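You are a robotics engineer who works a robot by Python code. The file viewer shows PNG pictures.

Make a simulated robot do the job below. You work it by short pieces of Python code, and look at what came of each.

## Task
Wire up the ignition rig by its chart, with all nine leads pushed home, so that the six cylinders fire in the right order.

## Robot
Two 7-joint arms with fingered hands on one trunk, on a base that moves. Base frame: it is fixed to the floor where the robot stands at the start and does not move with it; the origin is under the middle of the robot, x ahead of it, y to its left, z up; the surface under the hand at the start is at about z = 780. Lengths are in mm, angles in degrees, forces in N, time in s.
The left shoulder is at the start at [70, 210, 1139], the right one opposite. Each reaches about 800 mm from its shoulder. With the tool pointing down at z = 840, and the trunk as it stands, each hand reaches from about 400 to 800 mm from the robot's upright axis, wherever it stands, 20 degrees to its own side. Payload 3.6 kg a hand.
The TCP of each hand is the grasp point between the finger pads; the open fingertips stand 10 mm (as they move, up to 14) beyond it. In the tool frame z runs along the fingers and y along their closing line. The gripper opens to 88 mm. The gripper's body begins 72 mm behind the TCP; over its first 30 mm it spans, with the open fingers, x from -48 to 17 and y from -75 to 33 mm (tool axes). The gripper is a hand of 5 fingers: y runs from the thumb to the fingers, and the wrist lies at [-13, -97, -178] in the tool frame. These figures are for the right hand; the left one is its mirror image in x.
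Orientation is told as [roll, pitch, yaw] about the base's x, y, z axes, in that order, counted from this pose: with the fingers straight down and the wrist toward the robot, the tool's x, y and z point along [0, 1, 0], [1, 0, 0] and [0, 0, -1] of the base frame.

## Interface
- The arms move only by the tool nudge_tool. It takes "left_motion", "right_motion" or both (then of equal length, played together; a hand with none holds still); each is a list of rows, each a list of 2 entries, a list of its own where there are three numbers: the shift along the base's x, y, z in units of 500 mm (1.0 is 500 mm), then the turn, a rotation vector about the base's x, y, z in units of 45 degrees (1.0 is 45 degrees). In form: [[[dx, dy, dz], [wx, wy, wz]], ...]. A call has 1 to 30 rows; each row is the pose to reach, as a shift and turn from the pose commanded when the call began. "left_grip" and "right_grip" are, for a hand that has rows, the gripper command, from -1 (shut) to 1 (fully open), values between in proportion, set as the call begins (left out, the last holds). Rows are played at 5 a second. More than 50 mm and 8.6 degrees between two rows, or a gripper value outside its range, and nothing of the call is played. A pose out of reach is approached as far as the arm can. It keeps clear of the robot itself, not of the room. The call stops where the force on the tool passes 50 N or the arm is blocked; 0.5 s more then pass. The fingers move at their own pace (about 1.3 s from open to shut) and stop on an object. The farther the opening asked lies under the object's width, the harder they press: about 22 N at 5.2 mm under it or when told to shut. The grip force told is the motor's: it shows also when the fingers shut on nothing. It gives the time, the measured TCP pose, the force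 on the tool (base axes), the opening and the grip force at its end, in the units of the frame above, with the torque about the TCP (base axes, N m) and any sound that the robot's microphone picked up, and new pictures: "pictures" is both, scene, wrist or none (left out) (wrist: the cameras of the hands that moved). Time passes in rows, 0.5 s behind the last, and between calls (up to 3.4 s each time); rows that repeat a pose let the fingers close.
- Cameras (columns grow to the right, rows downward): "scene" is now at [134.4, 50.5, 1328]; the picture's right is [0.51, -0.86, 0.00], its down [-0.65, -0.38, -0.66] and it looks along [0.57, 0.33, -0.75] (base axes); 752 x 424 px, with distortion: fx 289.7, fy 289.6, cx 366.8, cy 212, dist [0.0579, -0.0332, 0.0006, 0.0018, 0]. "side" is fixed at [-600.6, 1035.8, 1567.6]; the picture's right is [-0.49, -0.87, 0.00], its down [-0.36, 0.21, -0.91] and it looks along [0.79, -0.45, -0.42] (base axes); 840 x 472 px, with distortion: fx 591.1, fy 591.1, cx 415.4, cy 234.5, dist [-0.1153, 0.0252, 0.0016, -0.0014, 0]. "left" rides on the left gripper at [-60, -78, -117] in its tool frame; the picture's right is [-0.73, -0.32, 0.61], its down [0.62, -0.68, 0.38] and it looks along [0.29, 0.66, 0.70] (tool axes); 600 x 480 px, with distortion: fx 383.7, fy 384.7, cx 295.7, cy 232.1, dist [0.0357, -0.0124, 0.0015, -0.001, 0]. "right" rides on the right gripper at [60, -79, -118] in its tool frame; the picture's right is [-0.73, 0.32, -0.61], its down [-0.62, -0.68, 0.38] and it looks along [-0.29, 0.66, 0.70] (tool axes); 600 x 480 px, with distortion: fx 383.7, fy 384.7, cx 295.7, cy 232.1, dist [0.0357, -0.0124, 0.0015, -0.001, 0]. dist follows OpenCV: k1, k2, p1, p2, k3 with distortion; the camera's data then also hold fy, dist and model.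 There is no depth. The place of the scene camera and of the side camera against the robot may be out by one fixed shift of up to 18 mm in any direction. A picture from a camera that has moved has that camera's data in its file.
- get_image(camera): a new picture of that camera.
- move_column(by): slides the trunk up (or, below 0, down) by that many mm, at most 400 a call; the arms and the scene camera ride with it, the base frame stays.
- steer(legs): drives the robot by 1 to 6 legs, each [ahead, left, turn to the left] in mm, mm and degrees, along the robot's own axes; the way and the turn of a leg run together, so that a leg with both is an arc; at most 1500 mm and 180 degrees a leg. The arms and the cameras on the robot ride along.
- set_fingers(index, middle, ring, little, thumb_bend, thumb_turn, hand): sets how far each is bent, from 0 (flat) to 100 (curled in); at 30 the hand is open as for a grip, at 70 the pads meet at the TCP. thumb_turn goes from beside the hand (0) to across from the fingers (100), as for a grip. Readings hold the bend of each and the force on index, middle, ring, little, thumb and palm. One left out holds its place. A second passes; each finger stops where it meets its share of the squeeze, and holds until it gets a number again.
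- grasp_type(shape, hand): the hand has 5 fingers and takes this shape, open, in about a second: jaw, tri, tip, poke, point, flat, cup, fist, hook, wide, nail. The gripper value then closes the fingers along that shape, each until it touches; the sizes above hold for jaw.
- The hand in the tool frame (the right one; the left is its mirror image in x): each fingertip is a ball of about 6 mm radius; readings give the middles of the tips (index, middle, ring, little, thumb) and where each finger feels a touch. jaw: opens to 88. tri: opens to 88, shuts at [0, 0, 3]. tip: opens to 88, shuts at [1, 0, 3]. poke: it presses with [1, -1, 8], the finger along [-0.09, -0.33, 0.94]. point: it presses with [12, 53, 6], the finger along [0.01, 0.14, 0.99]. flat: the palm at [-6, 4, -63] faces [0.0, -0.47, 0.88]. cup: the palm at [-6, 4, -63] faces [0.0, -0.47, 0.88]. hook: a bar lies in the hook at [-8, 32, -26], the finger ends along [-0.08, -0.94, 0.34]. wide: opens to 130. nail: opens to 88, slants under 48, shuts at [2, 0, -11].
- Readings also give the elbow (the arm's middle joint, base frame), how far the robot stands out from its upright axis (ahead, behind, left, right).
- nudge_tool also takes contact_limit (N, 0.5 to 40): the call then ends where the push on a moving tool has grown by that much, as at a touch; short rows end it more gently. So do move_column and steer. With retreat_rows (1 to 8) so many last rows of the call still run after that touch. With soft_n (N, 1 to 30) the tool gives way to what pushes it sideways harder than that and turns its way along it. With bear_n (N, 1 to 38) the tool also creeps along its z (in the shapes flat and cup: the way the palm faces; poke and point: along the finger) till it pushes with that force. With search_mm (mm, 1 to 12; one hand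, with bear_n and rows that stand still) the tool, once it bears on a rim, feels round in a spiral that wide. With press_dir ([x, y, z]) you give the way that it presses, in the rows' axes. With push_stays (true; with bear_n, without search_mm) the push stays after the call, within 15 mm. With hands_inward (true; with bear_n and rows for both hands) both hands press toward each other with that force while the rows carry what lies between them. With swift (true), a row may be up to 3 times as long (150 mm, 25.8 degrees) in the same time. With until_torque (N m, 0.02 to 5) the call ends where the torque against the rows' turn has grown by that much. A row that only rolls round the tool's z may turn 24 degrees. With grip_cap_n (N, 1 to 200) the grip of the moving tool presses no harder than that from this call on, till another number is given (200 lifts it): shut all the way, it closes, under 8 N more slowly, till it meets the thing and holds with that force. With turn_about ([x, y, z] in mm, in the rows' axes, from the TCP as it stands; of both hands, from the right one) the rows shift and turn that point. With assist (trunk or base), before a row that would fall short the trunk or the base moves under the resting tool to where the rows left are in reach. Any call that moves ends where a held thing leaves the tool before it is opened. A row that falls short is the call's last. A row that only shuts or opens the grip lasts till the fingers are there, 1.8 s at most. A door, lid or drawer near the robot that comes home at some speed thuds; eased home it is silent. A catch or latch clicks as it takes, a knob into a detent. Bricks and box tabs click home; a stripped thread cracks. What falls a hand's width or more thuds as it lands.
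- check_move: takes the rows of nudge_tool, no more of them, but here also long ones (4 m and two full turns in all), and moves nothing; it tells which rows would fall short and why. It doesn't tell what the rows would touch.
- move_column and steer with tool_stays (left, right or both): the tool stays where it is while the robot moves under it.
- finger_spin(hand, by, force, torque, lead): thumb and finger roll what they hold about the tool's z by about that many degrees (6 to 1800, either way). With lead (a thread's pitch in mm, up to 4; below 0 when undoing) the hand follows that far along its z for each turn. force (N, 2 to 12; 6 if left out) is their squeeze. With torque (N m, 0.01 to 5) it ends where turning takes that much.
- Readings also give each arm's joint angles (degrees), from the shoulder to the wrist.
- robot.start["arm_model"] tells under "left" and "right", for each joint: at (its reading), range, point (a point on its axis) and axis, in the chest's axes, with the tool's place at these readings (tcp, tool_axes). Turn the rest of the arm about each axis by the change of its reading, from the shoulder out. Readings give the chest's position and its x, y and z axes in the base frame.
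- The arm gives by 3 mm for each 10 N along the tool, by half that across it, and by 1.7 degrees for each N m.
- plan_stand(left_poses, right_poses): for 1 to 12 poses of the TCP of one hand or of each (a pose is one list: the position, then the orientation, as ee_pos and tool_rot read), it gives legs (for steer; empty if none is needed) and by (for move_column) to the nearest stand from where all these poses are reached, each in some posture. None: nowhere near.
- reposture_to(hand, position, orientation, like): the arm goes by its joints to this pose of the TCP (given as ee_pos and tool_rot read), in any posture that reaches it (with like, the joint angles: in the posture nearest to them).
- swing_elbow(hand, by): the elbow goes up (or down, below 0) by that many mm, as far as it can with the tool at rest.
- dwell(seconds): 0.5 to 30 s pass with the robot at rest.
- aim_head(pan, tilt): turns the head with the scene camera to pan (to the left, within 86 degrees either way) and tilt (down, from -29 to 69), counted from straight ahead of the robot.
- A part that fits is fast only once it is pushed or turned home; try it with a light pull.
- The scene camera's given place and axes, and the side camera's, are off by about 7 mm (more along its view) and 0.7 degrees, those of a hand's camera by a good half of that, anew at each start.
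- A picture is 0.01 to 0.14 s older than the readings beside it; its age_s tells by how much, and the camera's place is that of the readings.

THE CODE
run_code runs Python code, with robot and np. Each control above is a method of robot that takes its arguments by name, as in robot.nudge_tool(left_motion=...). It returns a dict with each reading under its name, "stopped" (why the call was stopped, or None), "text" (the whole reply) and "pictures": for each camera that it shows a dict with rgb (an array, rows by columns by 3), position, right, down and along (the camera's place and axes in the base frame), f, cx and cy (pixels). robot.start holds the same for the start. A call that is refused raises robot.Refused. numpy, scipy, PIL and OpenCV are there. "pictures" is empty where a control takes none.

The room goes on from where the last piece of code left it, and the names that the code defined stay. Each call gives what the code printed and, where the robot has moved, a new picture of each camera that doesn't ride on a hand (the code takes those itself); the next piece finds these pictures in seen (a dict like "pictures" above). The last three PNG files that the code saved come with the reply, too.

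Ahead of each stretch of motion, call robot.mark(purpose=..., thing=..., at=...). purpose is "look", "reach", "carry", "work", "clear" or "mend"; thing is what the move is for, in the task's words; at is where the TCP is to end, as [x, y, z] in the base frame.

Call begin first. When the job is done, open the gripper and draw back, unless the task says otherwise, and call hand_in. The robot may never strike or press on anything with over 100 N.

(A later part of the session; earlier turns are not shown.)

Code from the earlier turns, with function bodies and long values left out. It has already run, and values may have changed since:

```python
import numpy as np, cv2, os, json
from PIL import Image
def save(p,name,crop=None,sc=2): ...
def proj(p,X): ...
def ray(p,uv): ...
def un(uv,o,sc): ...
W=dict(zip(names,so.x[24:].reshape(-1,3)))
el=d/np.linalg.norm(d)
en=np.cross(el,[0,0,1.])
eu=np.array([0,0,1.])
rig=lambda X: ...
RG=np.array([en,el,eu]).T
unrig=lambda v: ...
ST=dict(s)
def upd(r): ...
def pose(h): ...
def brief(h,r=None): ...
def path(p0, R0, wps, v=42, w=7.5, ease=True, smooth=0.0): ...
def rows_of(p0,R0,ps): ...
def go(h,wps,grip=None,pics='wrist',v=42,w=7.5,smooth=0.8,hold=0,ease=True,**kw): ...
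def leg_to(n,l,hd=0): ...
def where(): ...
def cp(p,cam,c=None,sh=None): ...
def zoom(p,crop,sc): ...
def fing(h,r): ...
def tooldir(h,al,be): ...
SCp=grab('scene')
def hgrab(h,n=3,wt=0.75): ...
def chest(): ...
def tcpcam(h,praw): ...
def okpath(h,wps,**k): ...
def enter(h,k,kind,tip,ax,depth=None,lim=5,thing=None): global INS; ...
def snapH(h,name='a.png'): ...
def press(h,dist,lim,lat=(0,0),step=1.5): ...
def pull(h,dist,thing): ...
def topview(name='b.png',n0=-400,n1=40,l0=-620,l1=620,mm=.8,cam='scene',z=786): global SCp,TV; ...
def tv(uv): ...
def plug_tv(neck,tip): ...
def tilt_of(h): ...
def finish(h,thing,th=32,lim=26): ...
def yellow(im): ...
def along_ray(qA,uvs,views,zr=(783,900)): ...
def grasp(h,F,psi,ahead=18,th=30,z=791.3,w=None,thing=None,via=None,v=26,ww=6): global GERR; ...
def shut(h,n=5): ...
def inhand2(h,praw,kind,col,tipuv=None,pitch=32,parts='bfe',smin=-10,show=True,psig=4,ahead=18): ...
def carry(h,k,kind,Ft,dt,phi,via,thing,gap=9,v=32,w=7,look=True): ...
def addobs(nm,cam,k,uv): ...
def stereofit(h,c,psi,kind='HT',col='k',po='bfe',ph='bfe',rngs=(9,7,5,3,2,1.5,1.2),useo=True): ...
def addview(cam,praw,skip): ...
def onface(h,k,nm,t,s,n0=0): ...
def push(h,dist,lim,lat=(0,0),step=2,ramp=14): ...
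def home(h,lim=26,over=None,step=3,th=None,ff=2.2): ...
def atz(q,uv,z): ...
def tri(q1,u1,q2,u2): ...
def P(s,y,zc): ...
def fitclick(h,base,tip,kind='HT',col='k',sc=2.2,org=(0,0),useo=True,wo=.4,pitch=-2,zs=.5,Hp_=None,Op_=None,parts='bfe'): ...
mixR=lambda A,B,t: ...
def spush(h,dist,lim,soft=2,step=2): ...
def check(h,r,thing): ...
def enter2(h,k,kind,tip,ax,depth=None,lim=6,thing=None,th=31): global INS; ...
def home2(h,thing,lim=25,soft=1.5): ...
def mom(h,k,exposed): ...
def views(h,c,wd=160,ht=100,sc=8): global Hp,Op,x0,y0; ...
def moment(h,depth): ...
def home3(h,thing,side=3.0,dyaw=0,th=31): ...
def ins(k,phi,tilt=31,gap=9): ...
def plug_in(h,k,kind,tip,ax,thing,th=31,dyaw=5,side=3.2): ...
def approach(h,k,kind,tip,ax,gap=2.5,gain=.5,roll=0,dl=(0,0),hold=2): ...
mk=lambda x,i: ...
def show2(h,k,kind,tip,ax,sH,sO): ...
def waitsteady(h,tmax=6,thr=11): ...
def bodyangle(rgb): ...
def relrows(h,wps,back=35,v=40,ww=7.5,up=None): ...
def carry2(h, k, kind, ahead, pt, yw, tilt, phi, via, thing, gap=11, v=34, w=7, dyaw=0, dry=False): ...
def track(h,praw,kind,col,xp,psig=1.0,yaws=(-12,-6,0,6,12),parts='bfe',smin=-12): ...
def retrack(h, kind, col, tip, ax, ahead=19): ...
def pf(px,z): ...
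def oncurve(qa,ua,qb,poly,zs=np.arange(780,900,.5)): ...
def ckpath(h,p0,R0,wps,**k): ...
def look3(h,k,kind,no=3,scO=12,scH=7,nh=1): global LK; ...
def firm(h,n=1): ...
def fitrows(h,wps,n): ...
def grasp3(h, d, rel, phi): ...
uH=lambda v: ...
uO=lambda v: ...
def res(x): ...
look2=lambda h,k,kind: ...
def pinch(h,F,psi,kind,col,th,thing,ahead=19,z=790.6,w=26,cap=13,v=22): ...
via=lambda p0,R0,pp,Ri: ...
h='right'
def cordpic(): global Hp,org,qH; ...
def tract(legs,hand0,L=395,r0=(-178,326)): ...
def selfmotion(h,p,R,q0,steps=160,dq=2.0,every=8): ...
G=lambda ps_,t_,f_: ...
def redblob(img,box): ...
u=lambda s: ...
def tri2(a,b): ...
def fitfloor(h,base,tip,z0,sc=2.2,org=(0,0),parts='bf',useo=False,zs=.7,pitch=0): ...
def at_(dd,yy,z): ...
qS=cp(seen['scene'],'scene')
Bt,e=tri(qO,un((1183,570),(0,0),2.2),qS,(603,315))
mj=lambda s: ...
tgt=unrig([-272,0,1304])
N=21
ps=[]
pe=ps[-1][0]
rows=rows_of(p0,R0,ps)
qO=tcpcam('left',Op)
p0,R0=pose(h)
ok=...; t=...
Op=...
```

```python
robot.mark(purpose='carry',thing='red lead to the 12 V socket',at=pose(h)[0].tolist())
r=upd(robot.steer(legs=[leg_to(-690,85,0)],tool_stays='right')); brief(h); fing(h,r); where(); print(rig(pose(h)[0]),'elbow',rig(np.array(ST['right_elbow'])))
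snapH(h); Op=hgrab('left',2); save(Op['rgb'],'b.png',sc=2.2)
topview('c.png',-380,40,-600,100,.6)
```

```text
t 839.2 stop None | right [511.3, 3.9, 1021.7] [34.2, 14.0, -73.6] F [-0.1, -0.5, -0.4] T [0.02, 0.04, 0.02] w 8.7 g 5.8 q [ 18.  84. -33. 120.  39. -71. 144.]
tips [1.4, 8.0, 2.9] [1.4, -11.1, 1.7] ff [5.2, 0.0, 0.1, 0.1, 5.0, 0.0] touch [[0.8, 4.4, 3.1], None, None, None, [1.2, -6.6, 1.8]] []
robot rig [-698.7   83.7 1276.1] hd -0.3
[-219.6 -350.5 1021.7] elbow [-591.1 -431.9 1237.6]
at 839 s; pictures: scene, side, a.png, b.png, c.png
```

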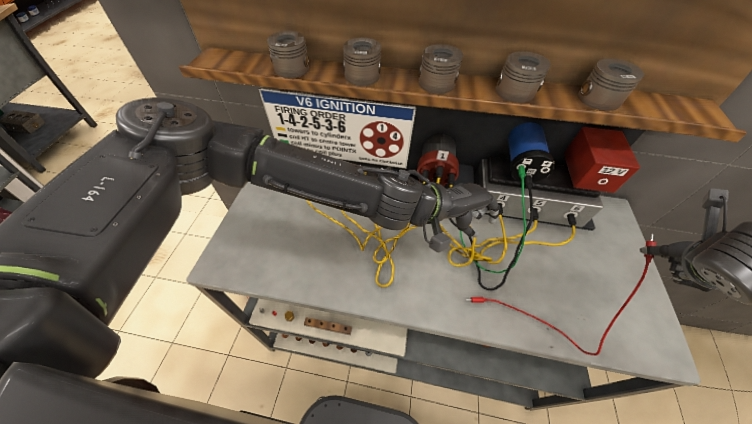

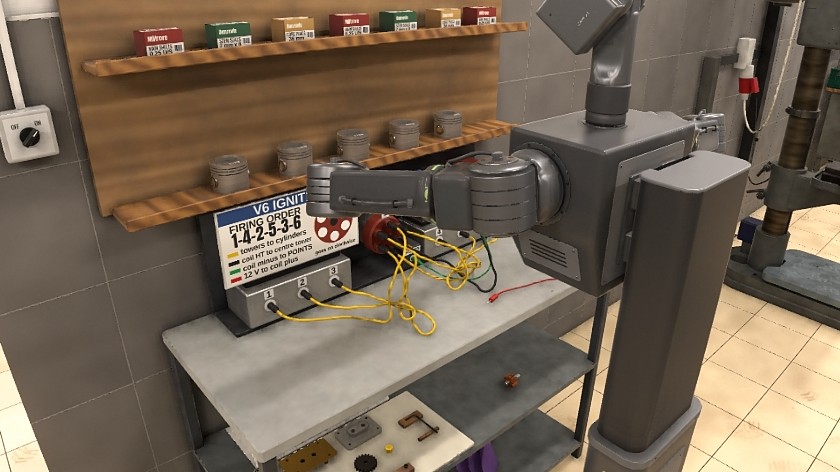

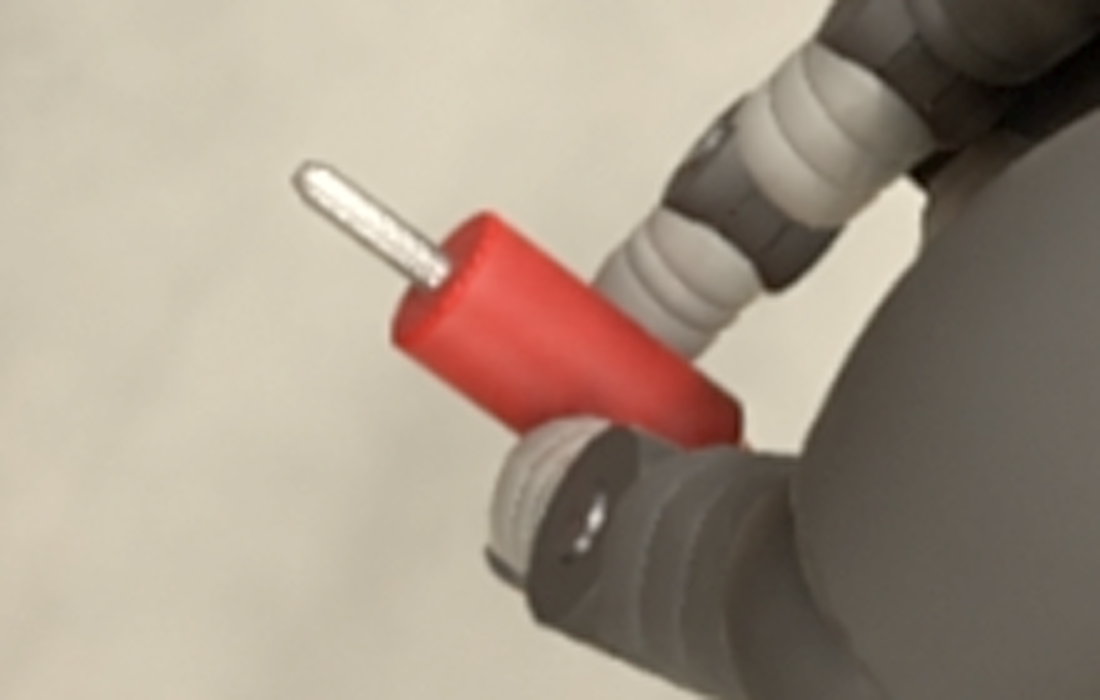

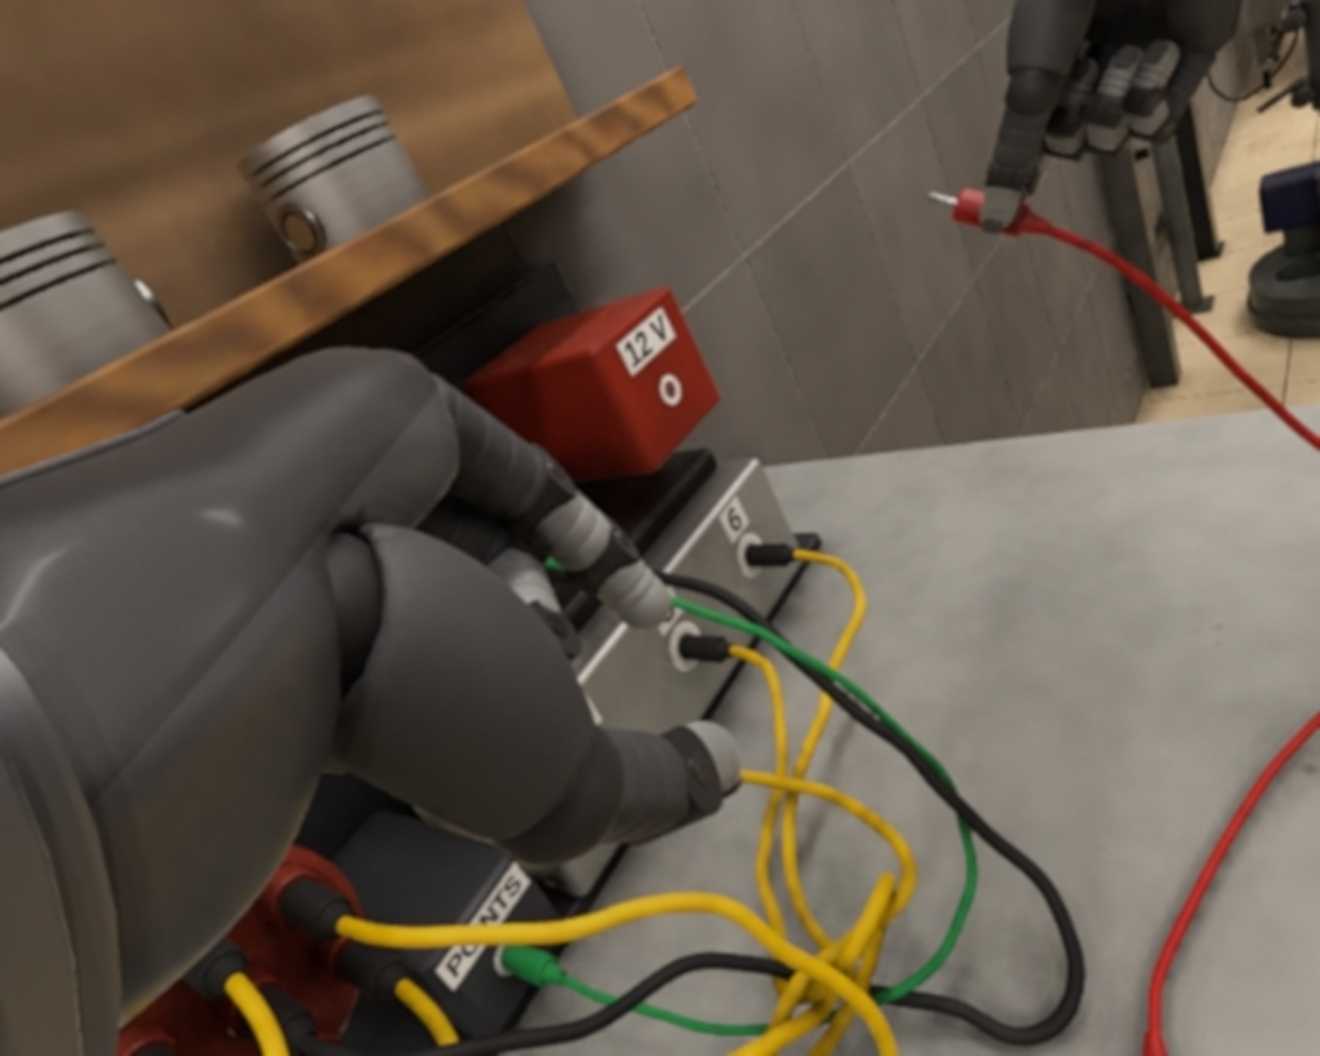

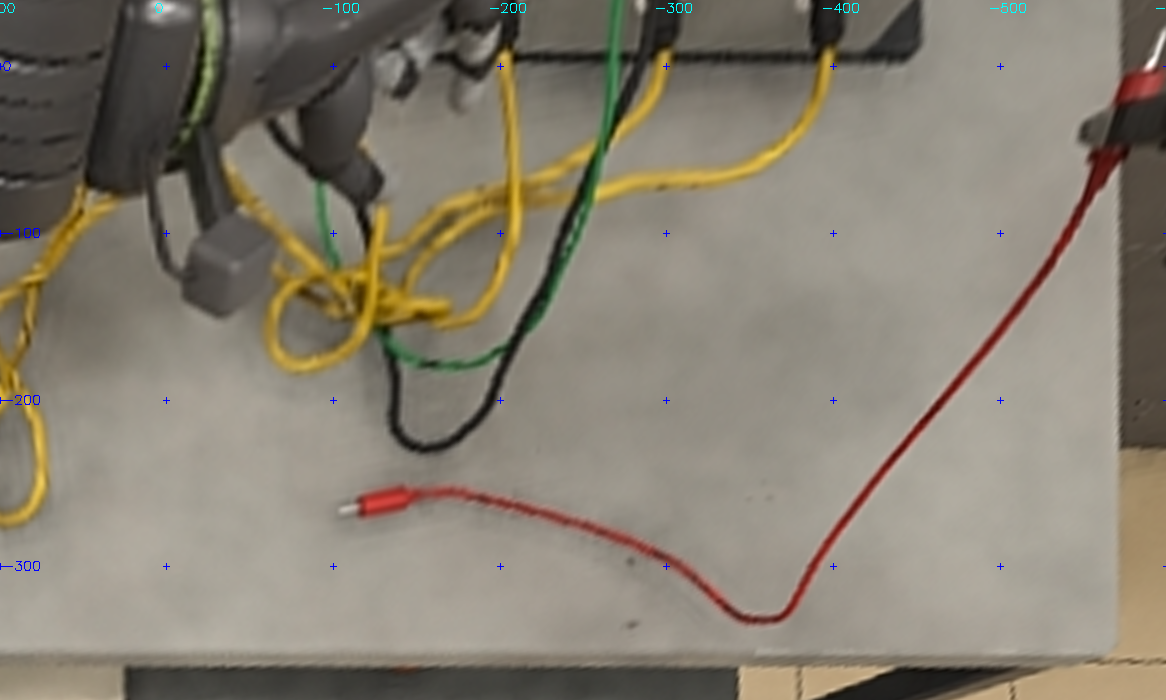

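```python
Hp=hgrab(h,2); Op=hgrab('left',4); qH=tcpcam(h,Hp); qO=tcpcam('left',Op); p0,R0=pose(h)
c=proj(qH,p0)[0]; org=(int(c[0])-130,int(c[1])-90); Image.fromarray(zoom(Hp,(org[0],org[1],org[0]+190,org[1]+140),6)).save('a.png')
c=proj(qO,p0)[0]; orgO=(int(c[0])-50,int(c[1])-35); Image.fromarray(zoom(Op,(orgO[0],orgO[1],orgO[0]+110,orgO[1]+70),11)).save('b.png')
```

```text
at 839 s; pictures: a.png, b.png
```

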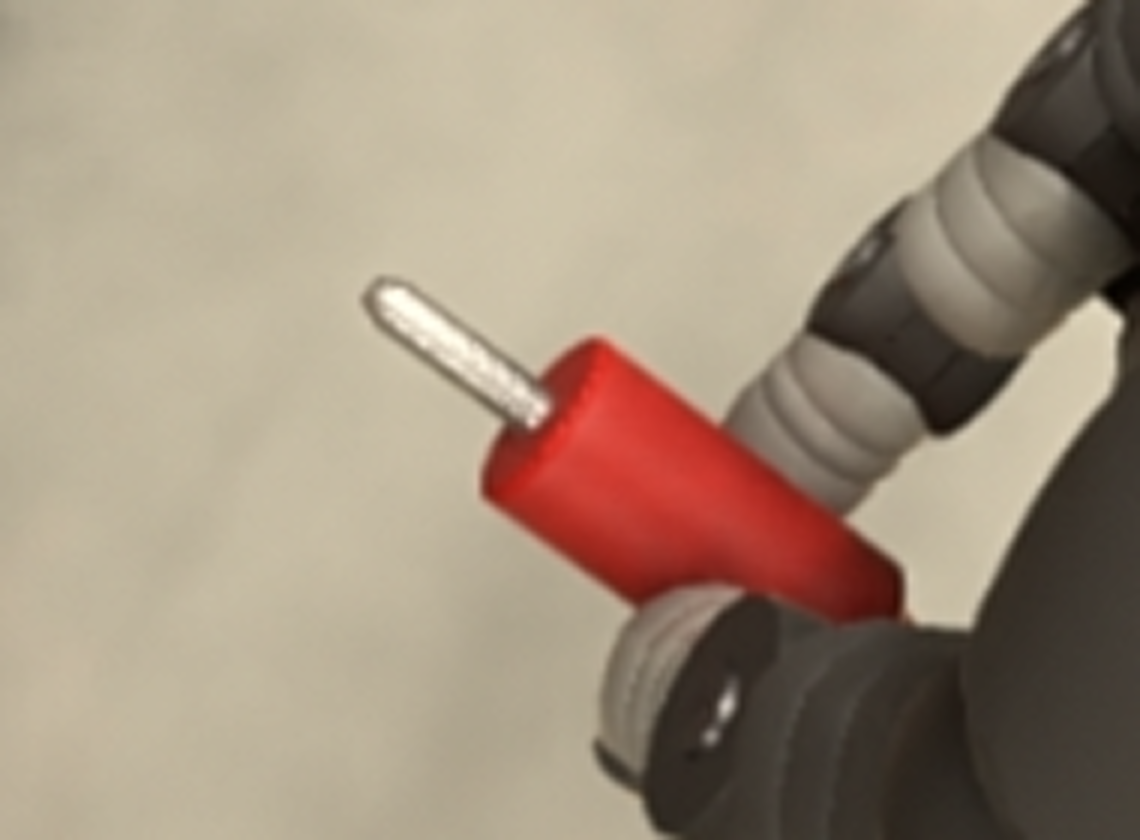

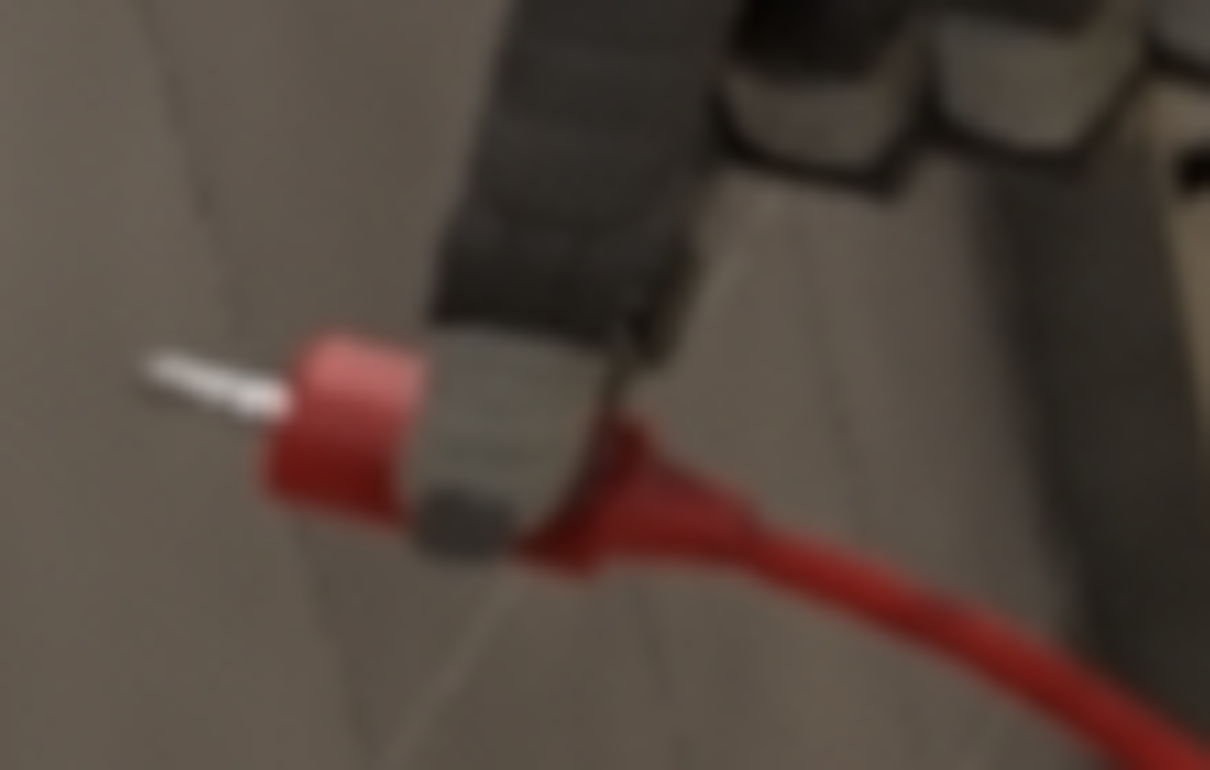

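```python
def axis2(qH,qO,tH,bH,tO,bO,h='right'):
    nO=np.cross(ray(qO,tO),ray(qO,bO)); v=ray(qH,tH); tip=qH['position']+v*((qO['position']-qH['position'])@nO)/(v@nO)
    ax=np.cross(np.cross(v,ray(qH,bH)),nO); p0,R0=pose(h); ax*=np.sign(ax@R0[:,0])/np.linalg.norm(ax); dd=R0.T@ax
    print('tip',rig(tip),'axis',(RG.T@ax).round(2).tolist(),'world pitch %.0f'%np.degrees(np.arcsin(ax[2])),'tool tip',R0.T@(tip-p0),'tool pitch %.1f yaw %.1f'%(np.degrees(np.arctan2(dd[2],dd[0])),np.degrees(np.arcsin(dd[1]))),'resid',proj(qO,tip)[0]-tO)
    return tip,ax
tip,ax=axis2(qH,qO,un((368,283),org,6),un((540,418),org,6),un((138,366),orgO,11),un((755,545),orgO,11))
qS=cp(SCp,'scene'); polyO=[un(s,(0,0),2.2) for s in [(1150,1030),(1160,965),(1200,890),(1250,805),(1318,718)]]
Sx=seen['scene']; qS=cp(Sx,'scene')
for s in [(500,301),(530,315),(560,333),(580,350)]: print(oncurve(qS,s,qO,polyO,zs=np.arange(780,900,1.)))
```

```text
tip [-188.9 -351.8 1032.9] axis [0.84, -0.08, 0.53] world pitch 32 tool tip [31.8  1.   7.3] tool pitch 0.5 yaw 1.2 resid [1.9 0.5]
(array([-257.7, -178.8,  794. ]), np.float64(0.4))
(array([-272.5, -246.8,  783. ]), np.float64(0.1))
(array([-298.9, -306.8,  780. ]), np.float64(5.9))
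(array([-327.1, -341.3,  780. ]), np.float64(50.0))
at 839 s; pictures: none, as the robot has not moved
```

```python
p0,R0=pose(h); Rs=G(-15,30,0)
tg=unrig([-140,-440,793.5])
wps=[(unrig([-175,-405,880]),mixR(R0,Rs,.7)),(tg+[0,0,18],Rs)]
ps=path(p0,R0,wps,v=28,w=6,smooth=.7)+[(tg+[0,0,z],Rs) for z in (12,7,3,0,0)]
rows=rows_of(p0,R0,ps); t=robot.check_move(right_motion=rows)['text']; print(len(rows),t[:200])
print(okpath(h,wps+[(tg,Rs),(unrig([-120,-400,900]),G(-8,28,8)),(unrig([-45,-360,970]),G(0,28,14)),(unrig([-12,-360,970]),G(0,32,14))]))
if t.startswith('every'):
    robot.mark(purpose='mend',thing='red lead: level its plug on the table',at=tg.tolist())
    r=upd(robot.nudge_tool(right_motion=rows)); brief(h); fing(h,r)
    cordpic(); topview('b.png',-380,40,-600,100,.6)
```

```text
15 every row is in reach
right fingertips at the last pose, as now bent (base frame): [[610.0, -75.0, 791.0], [578.0, -63.0, 832.0], [563.0, -60.0, 830.0], [552.0, -60.0, 829.0], [611.0, -56.0, 792.0]]
(14, 'every row is in reach')
t 843.1 stop None | right [608.7, -66.9, 792.1] [29.8, -0.4, -93.3] F [0.3, -0.2, 0.3] T [0.01, 0.02, 0.0] w 9.4 g 5.7 q [ 33.  39. -46.  51.   4. -62. 141.]
tips [1.4, 8.0, 2.9] [1.4, -11.1, 1.7] ff [5.1, 0.1, 0.0, 0.0, 5.2, 0.1] touch [[0.6, 4.9, 2.9], None, None, None, [0.8, -7.2, 2.6]] []
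at 843 s; pictures: scene, side, a.png, b.png
```

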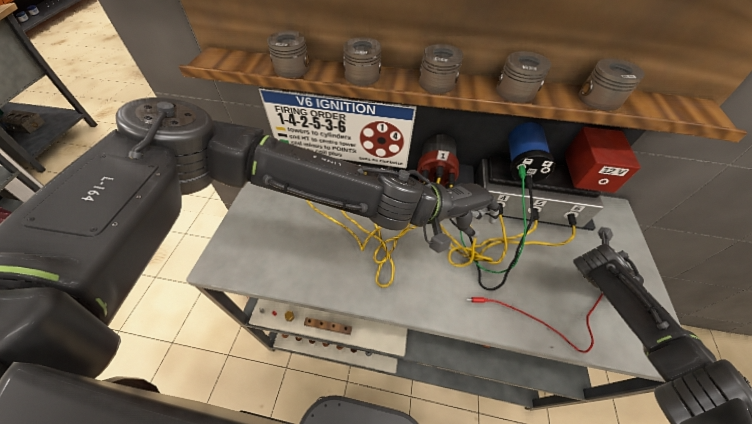

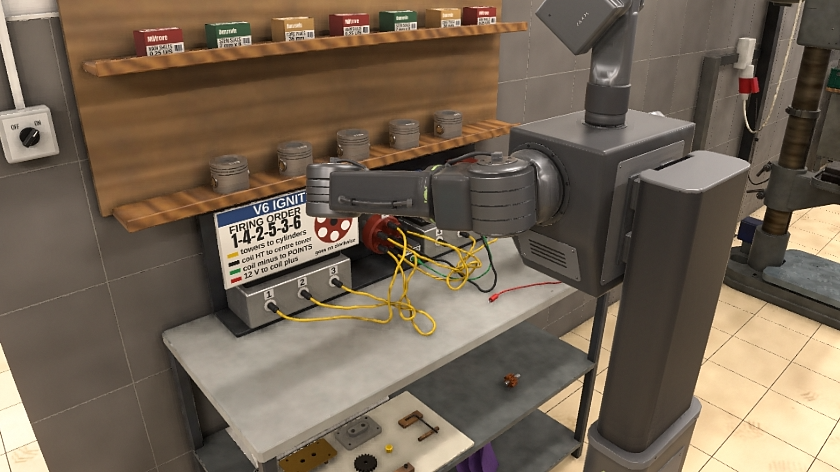

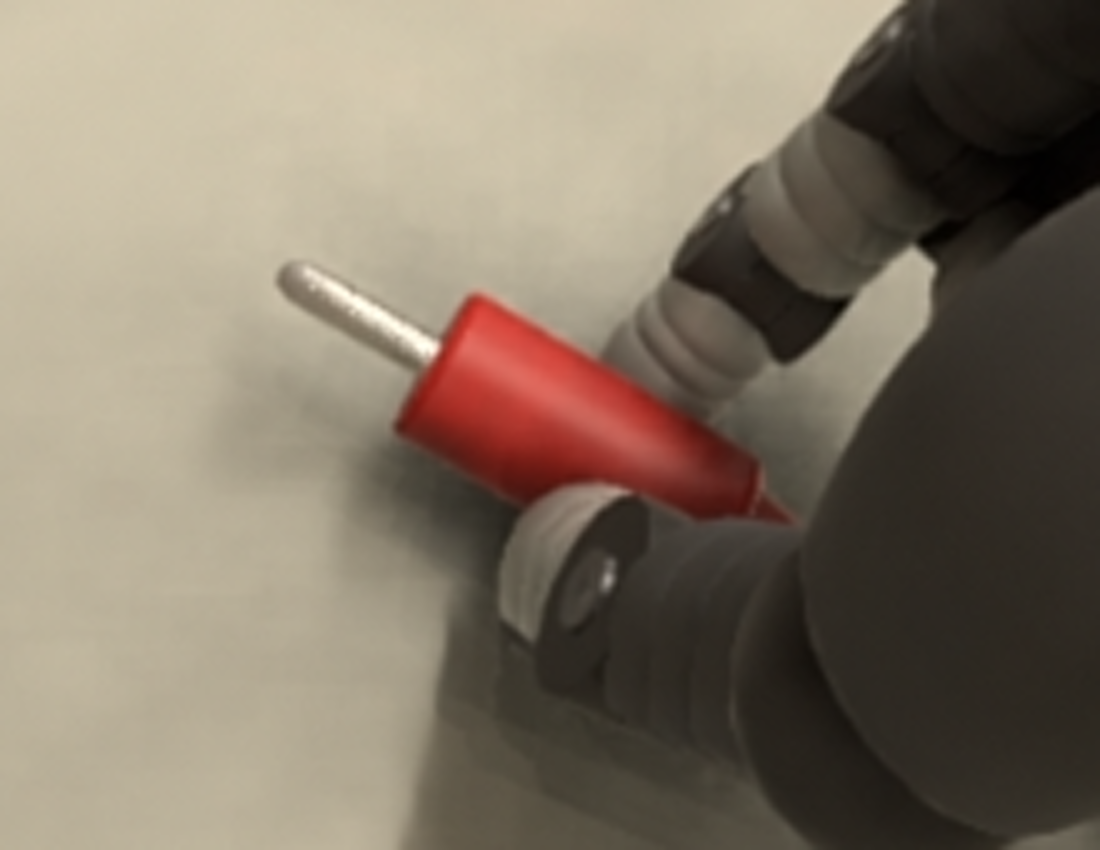

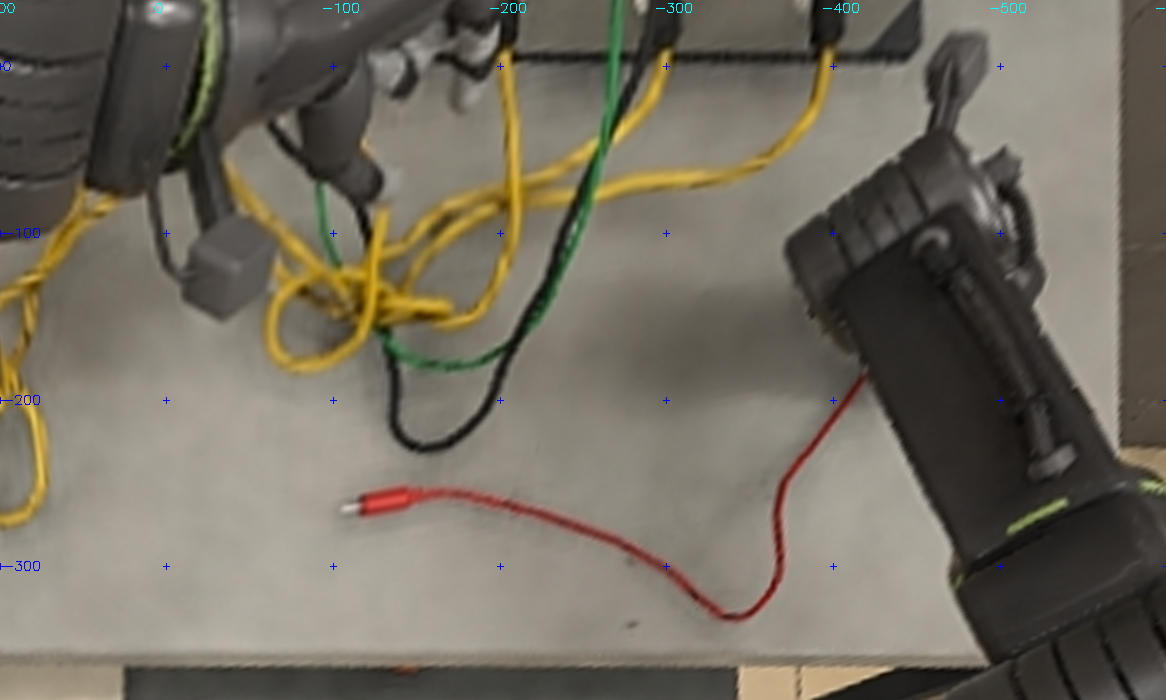

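```python
p0,R0=pose(h); Rs=G(-15,32,0); m=np.array([0,0,2.6])
pe=p0+R0@m-Rs@m+[0,0,-1.6]
r=upd(robot.nudge_tool(right_motion=rows_of(p0,R0,[(p0+(pe-p0)*.6,mixR(R0,Rs,.6)),(pe,Rs)]))); brief(h); fing(h,r)
r=upd(robot.nudge_tool(right_motion=[[[0,0,0],[0,0,0]]]*2,right_grip=-1,grip_cap_n=15)); brief(h); fing(h,r)
cordpic(); Op=hgrab('left',4); qO=tcpcam('left',Op); c=proj(qO,pose(h)[0])[0]; orgO=(int(c[0])-50,int(c[1])-35); Image.fromarray(zoom(Op,(orgO[0],orgO[1],orgO[0]+110,orgO[1]+70),11)).save('b.png')
```

```text
t 844.1 stop None | right [608.6, -67.1, 792.6] [32.0, 0.3, -93.6] F [0.6, 0.1, -0.1] T [-0.01, 0.02, 0.02] w 9.5 g 5.9 q [ 32.  39. -46.  52.   3. -61. 144.]
tips [1.4, 8.0, 2.9] [1.4, -11.1, 1.7] ff [4.9, 0.1, 0.0, 0.1, 5.3, 0.0] touch [[1.9, 5.8, 3.2], None, None, None, [1.0, -7.5, 1.7]] []
t 844.7 stop None | right [608.8, -67.0, 792.6] [32.0, 0.3, -93.6] F [0.0, -1.0, -0.2] T [0.01, 0.01, 0.02] w 7.9 g 6.3 q [ 32.  39. -46.  52.   3. -61. 144.]
tips [1.4, 8.0, 2.9] [1.4, -11.1, 1.7] ff [5.5, 0.1, 0.0, 0.0, 5.5, 0.1] touch [[1.6, 5.0, 2.3], None, None, None, [0.2, -7.0, 2.5]] []
at 845 s; pictures: scene, side, a.png, b.png
```

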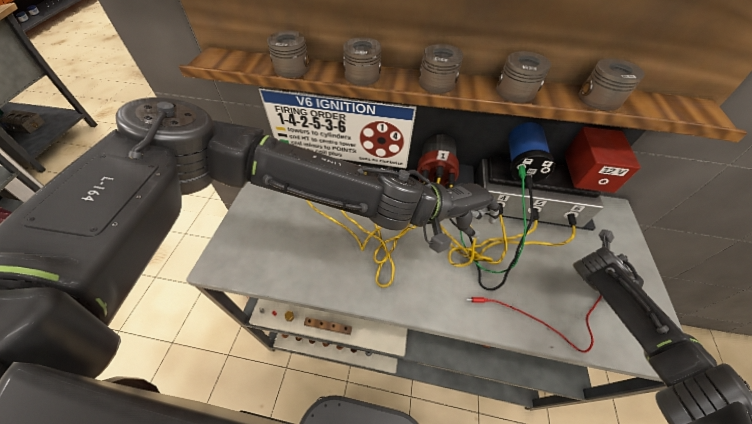

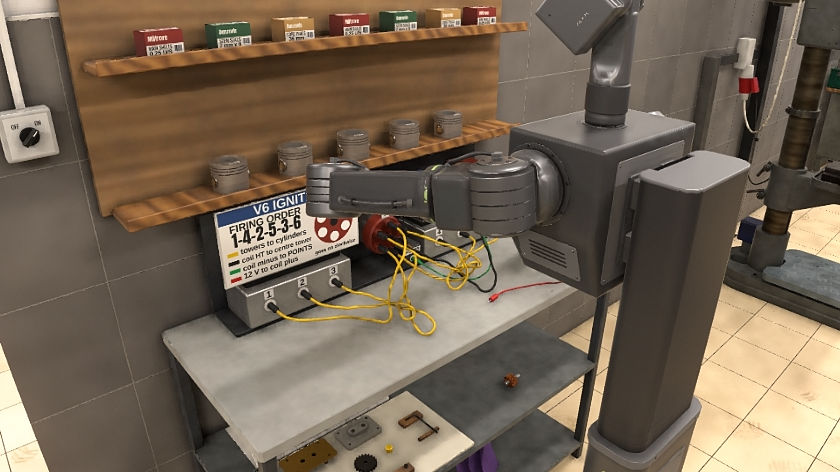

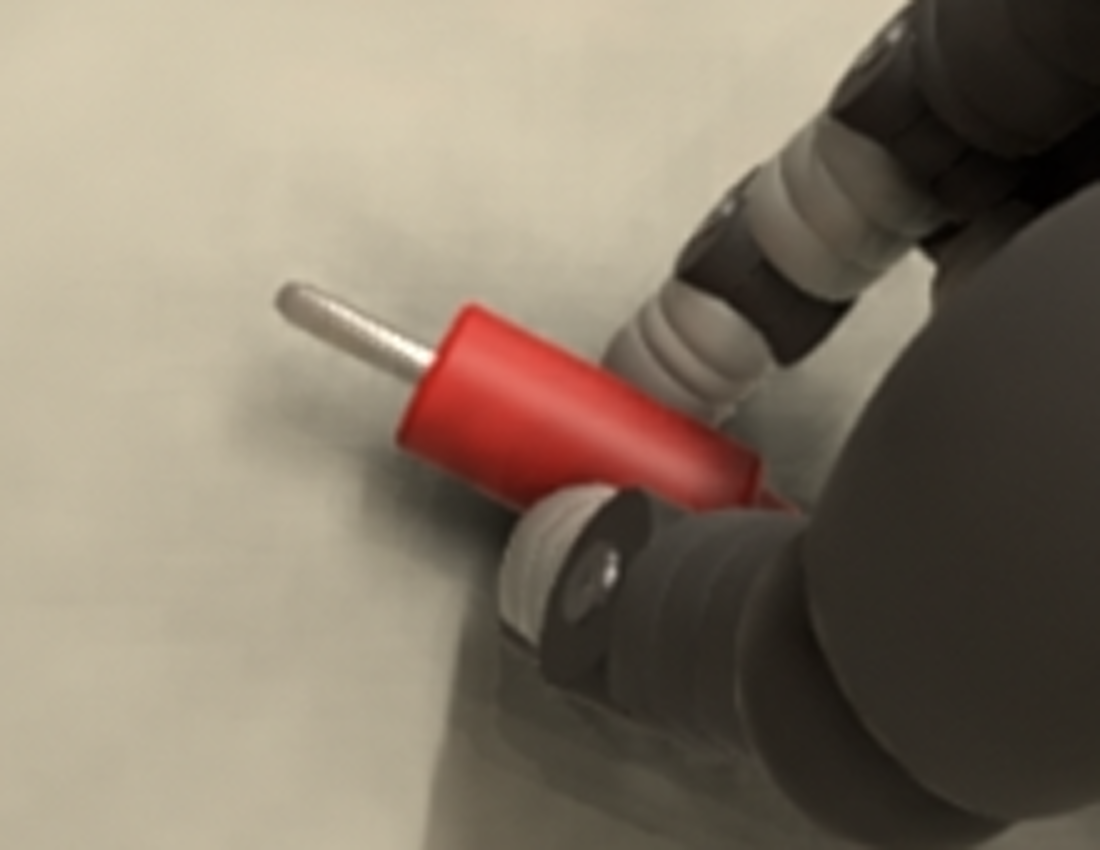

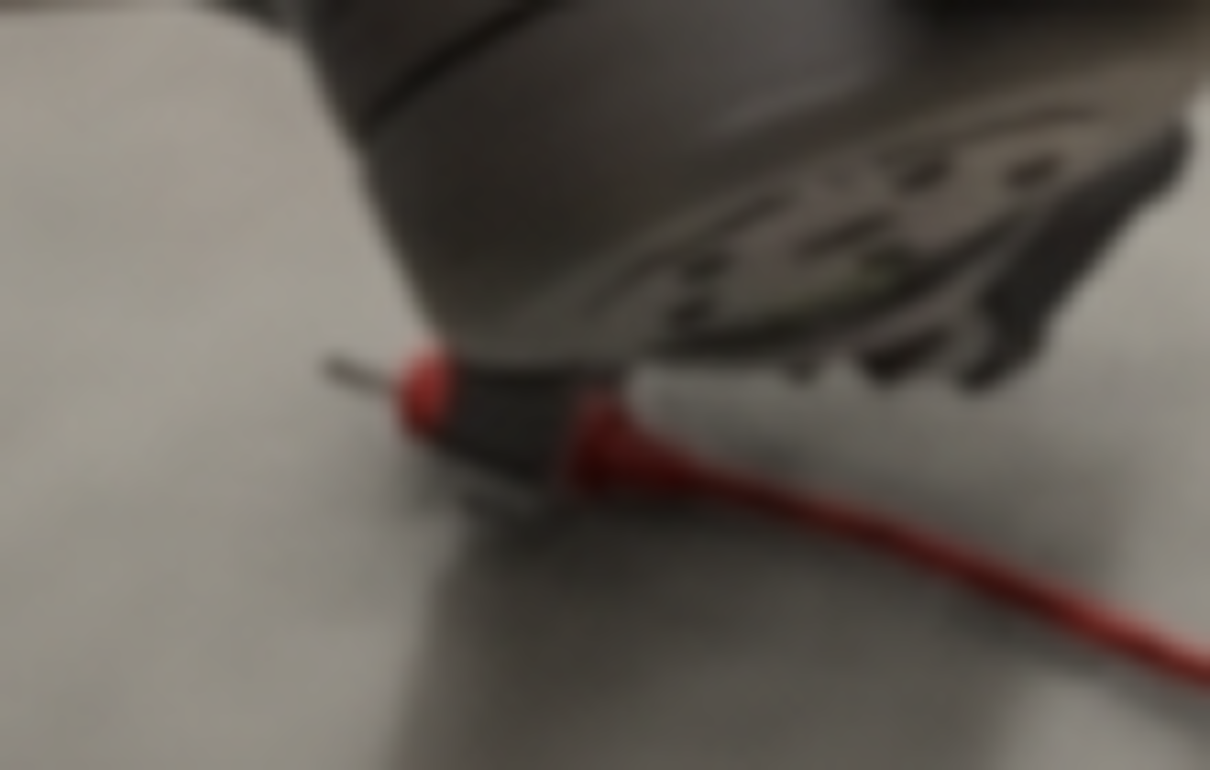

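```python
p0,R0=pose(h)
r=upd(robot.nudge_tool(right_motion=rows_of(p0,R0,[(p0-[0,0,1.2],R0)]*4),right_grip=-1,grip_cap_n=20)); brief(h); fing(h,r); print(r['text'][:700])
cordpic()
```

```text
t 846.0 stop None | right [608.7, -67.6, 791.6] [32.0, 0.3, -93.6] F [0.3, 0.1, 2.5] T [-0.01, 0.04, 0.02] w 6.2 g 9.3 q [ 32.  39. -46.  51.   2. -61. 144.]
tips [1.2, 8.1, 3.8] [0.4, -11.2, 2.6] ff [8.2, 0.1, 0.0, 0.0, 8.5, 0.1] touch [[1.2, 4.8, 2.3], None, None, None, [0.4, -7.1, 3.5]] []
time_s: 846.0
left_ee_pos: [446.0, 279.2, 1032.5]
left_tool_rot: [-20.0, -25.1, -33.6]
left_wrist_force: [-1.0, 0.5, 0.2]
left_mean force: [-0.28, 0.07, 0.09]
left_wrist_torque: [-0.03, 0.03, 0.02]
left_gripper_width: 26.0
left_gripper_force: 0.1
left_shape: tip
left_bend: [58.0, 93.0, 95.0, 96.0, 58.0, 100.0]
left_finger forces: [0.1, 0.0, 0.0, 0.1, 0.0, 0.1]
left_fingertips: [[0.3, 17.9, 3.0], [7.1, -4.1, -39.7], [21.2, -5.4, -45.8], [29.7, -6.8, -51.6], [-0.4, -19.3, 2.0]]
left_joint angles: [81.0, 20.8, -104.8, 105.3, 13.9, -25.7, 91.4]
left_elbow: [258.7, 690.3, 1222.4]
right_ee_pos: [608.7, -67.6, 791.6]
right_tool_rot: [32.0, 0.3, -93.6]
right_wrist_force: [0.3, 0.1, 2.5]
right_mean f
at 847 s; pictures: scene, side, a.png
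```

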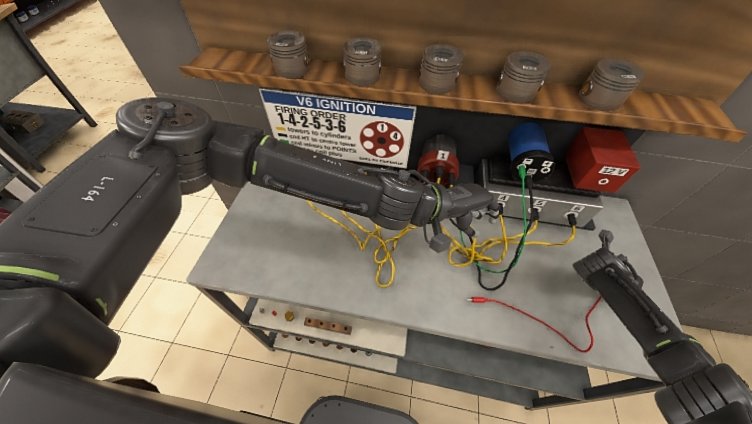

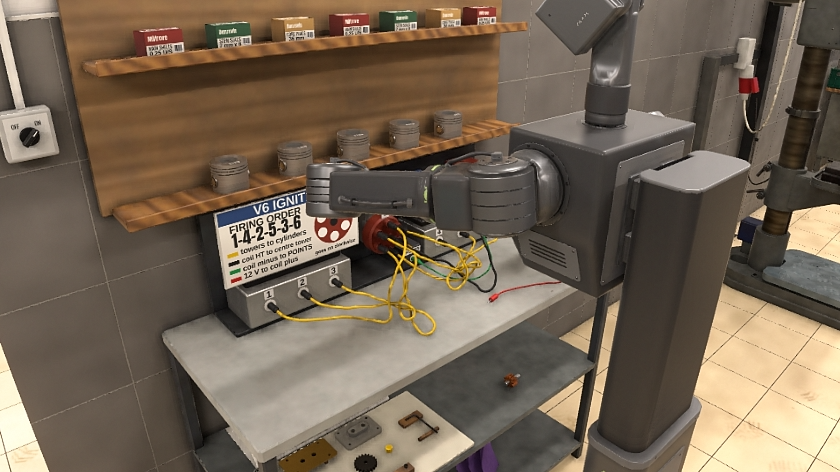

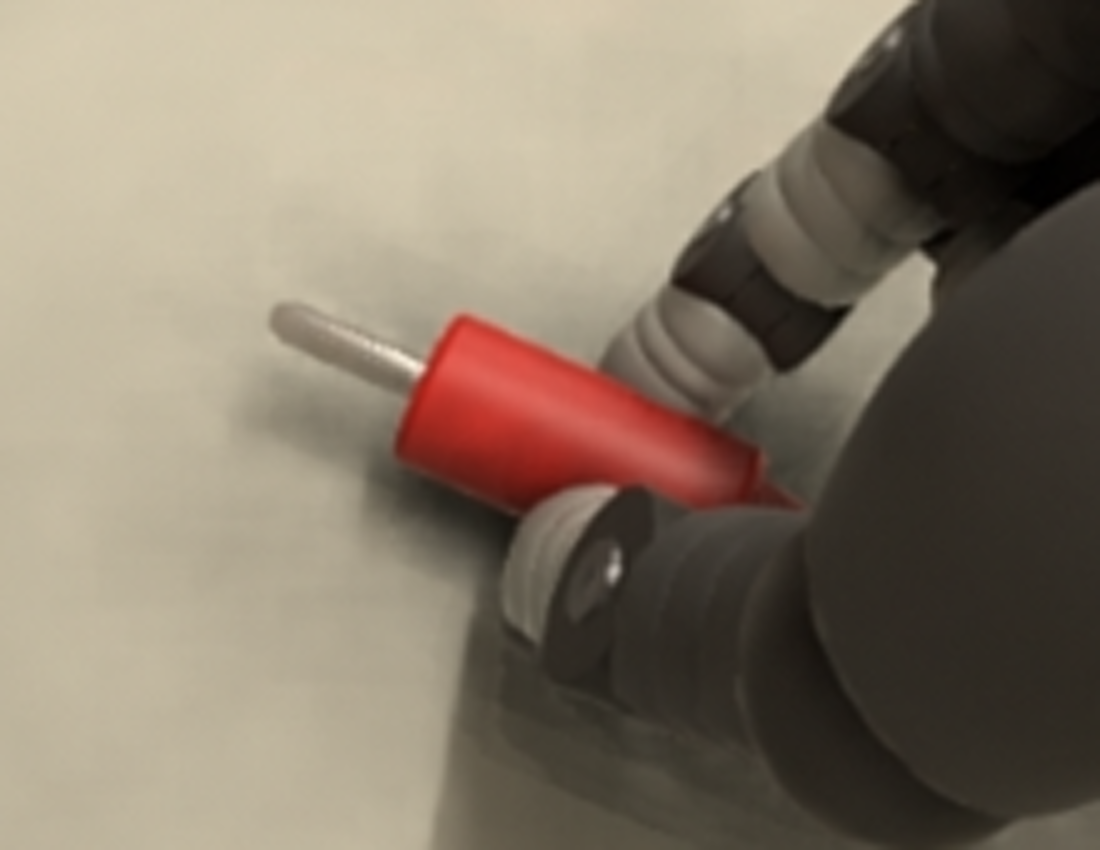

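```python
p0,R0=pose(h); Ri=G(0,28,14)
tipt=np.array([.8,-1,3.4])+(17+13.5)*tooldir(h,22,0); pp=W['V12']-11*en-Ri@tipt
wps=[(p0+[0,0,45],R0),(unrig([-115,-400,915]),mixR(R0,Ri,.7)),(pp-22*en-4*eu,Ri),(pp,Ri)]
ps=[(p0+[0,0,1.5],R0),(p0+[0,0,5],R0)]+path(p0+[0,0,5],R0,wps,v=20,w=5,smooth=.8); ps.append(ps[-1])
rows=rows_of(p0,R0,ps); t=robot.check_move(right_motion=rows)['text']; print(len(rows),t[:30],rig(pp))
if t.startswith('every'):
    robot.mark(purpose='carry',thing='red lead to the 12 V socket',at=pp.tolist())
    r=upd(robot.nudge_tool(right_motion=rows)); brief(h); fing(h,r)
    Hp,Op=look3(h,'V12','LV')
```

```text
16 every row is in reach
right fi [ -43.6 -360.7  967. ]
t 850.2 stop None | right [683.7, 29.2, 966.4] [28.3, 14.1, -78.5] F [0.0, -0.1, 0.1] T [0.02, -0.03, 0.01] w 6.1 g 9.2 q [ 49.  43. -41.  67.  27. -75. 115.]
tips [1.2, 8.1, 3.8] [1.0, -10.2, 2.0] ff [8.6, 0.0, 0.0, 0.1, 8.7, 0.0] touch [[0.8, 6.5, 2.8], None, None, None, [0.3, -5.9, 1.4]] []
at 850 s; pictures: scene, side, H.png, O.png
```

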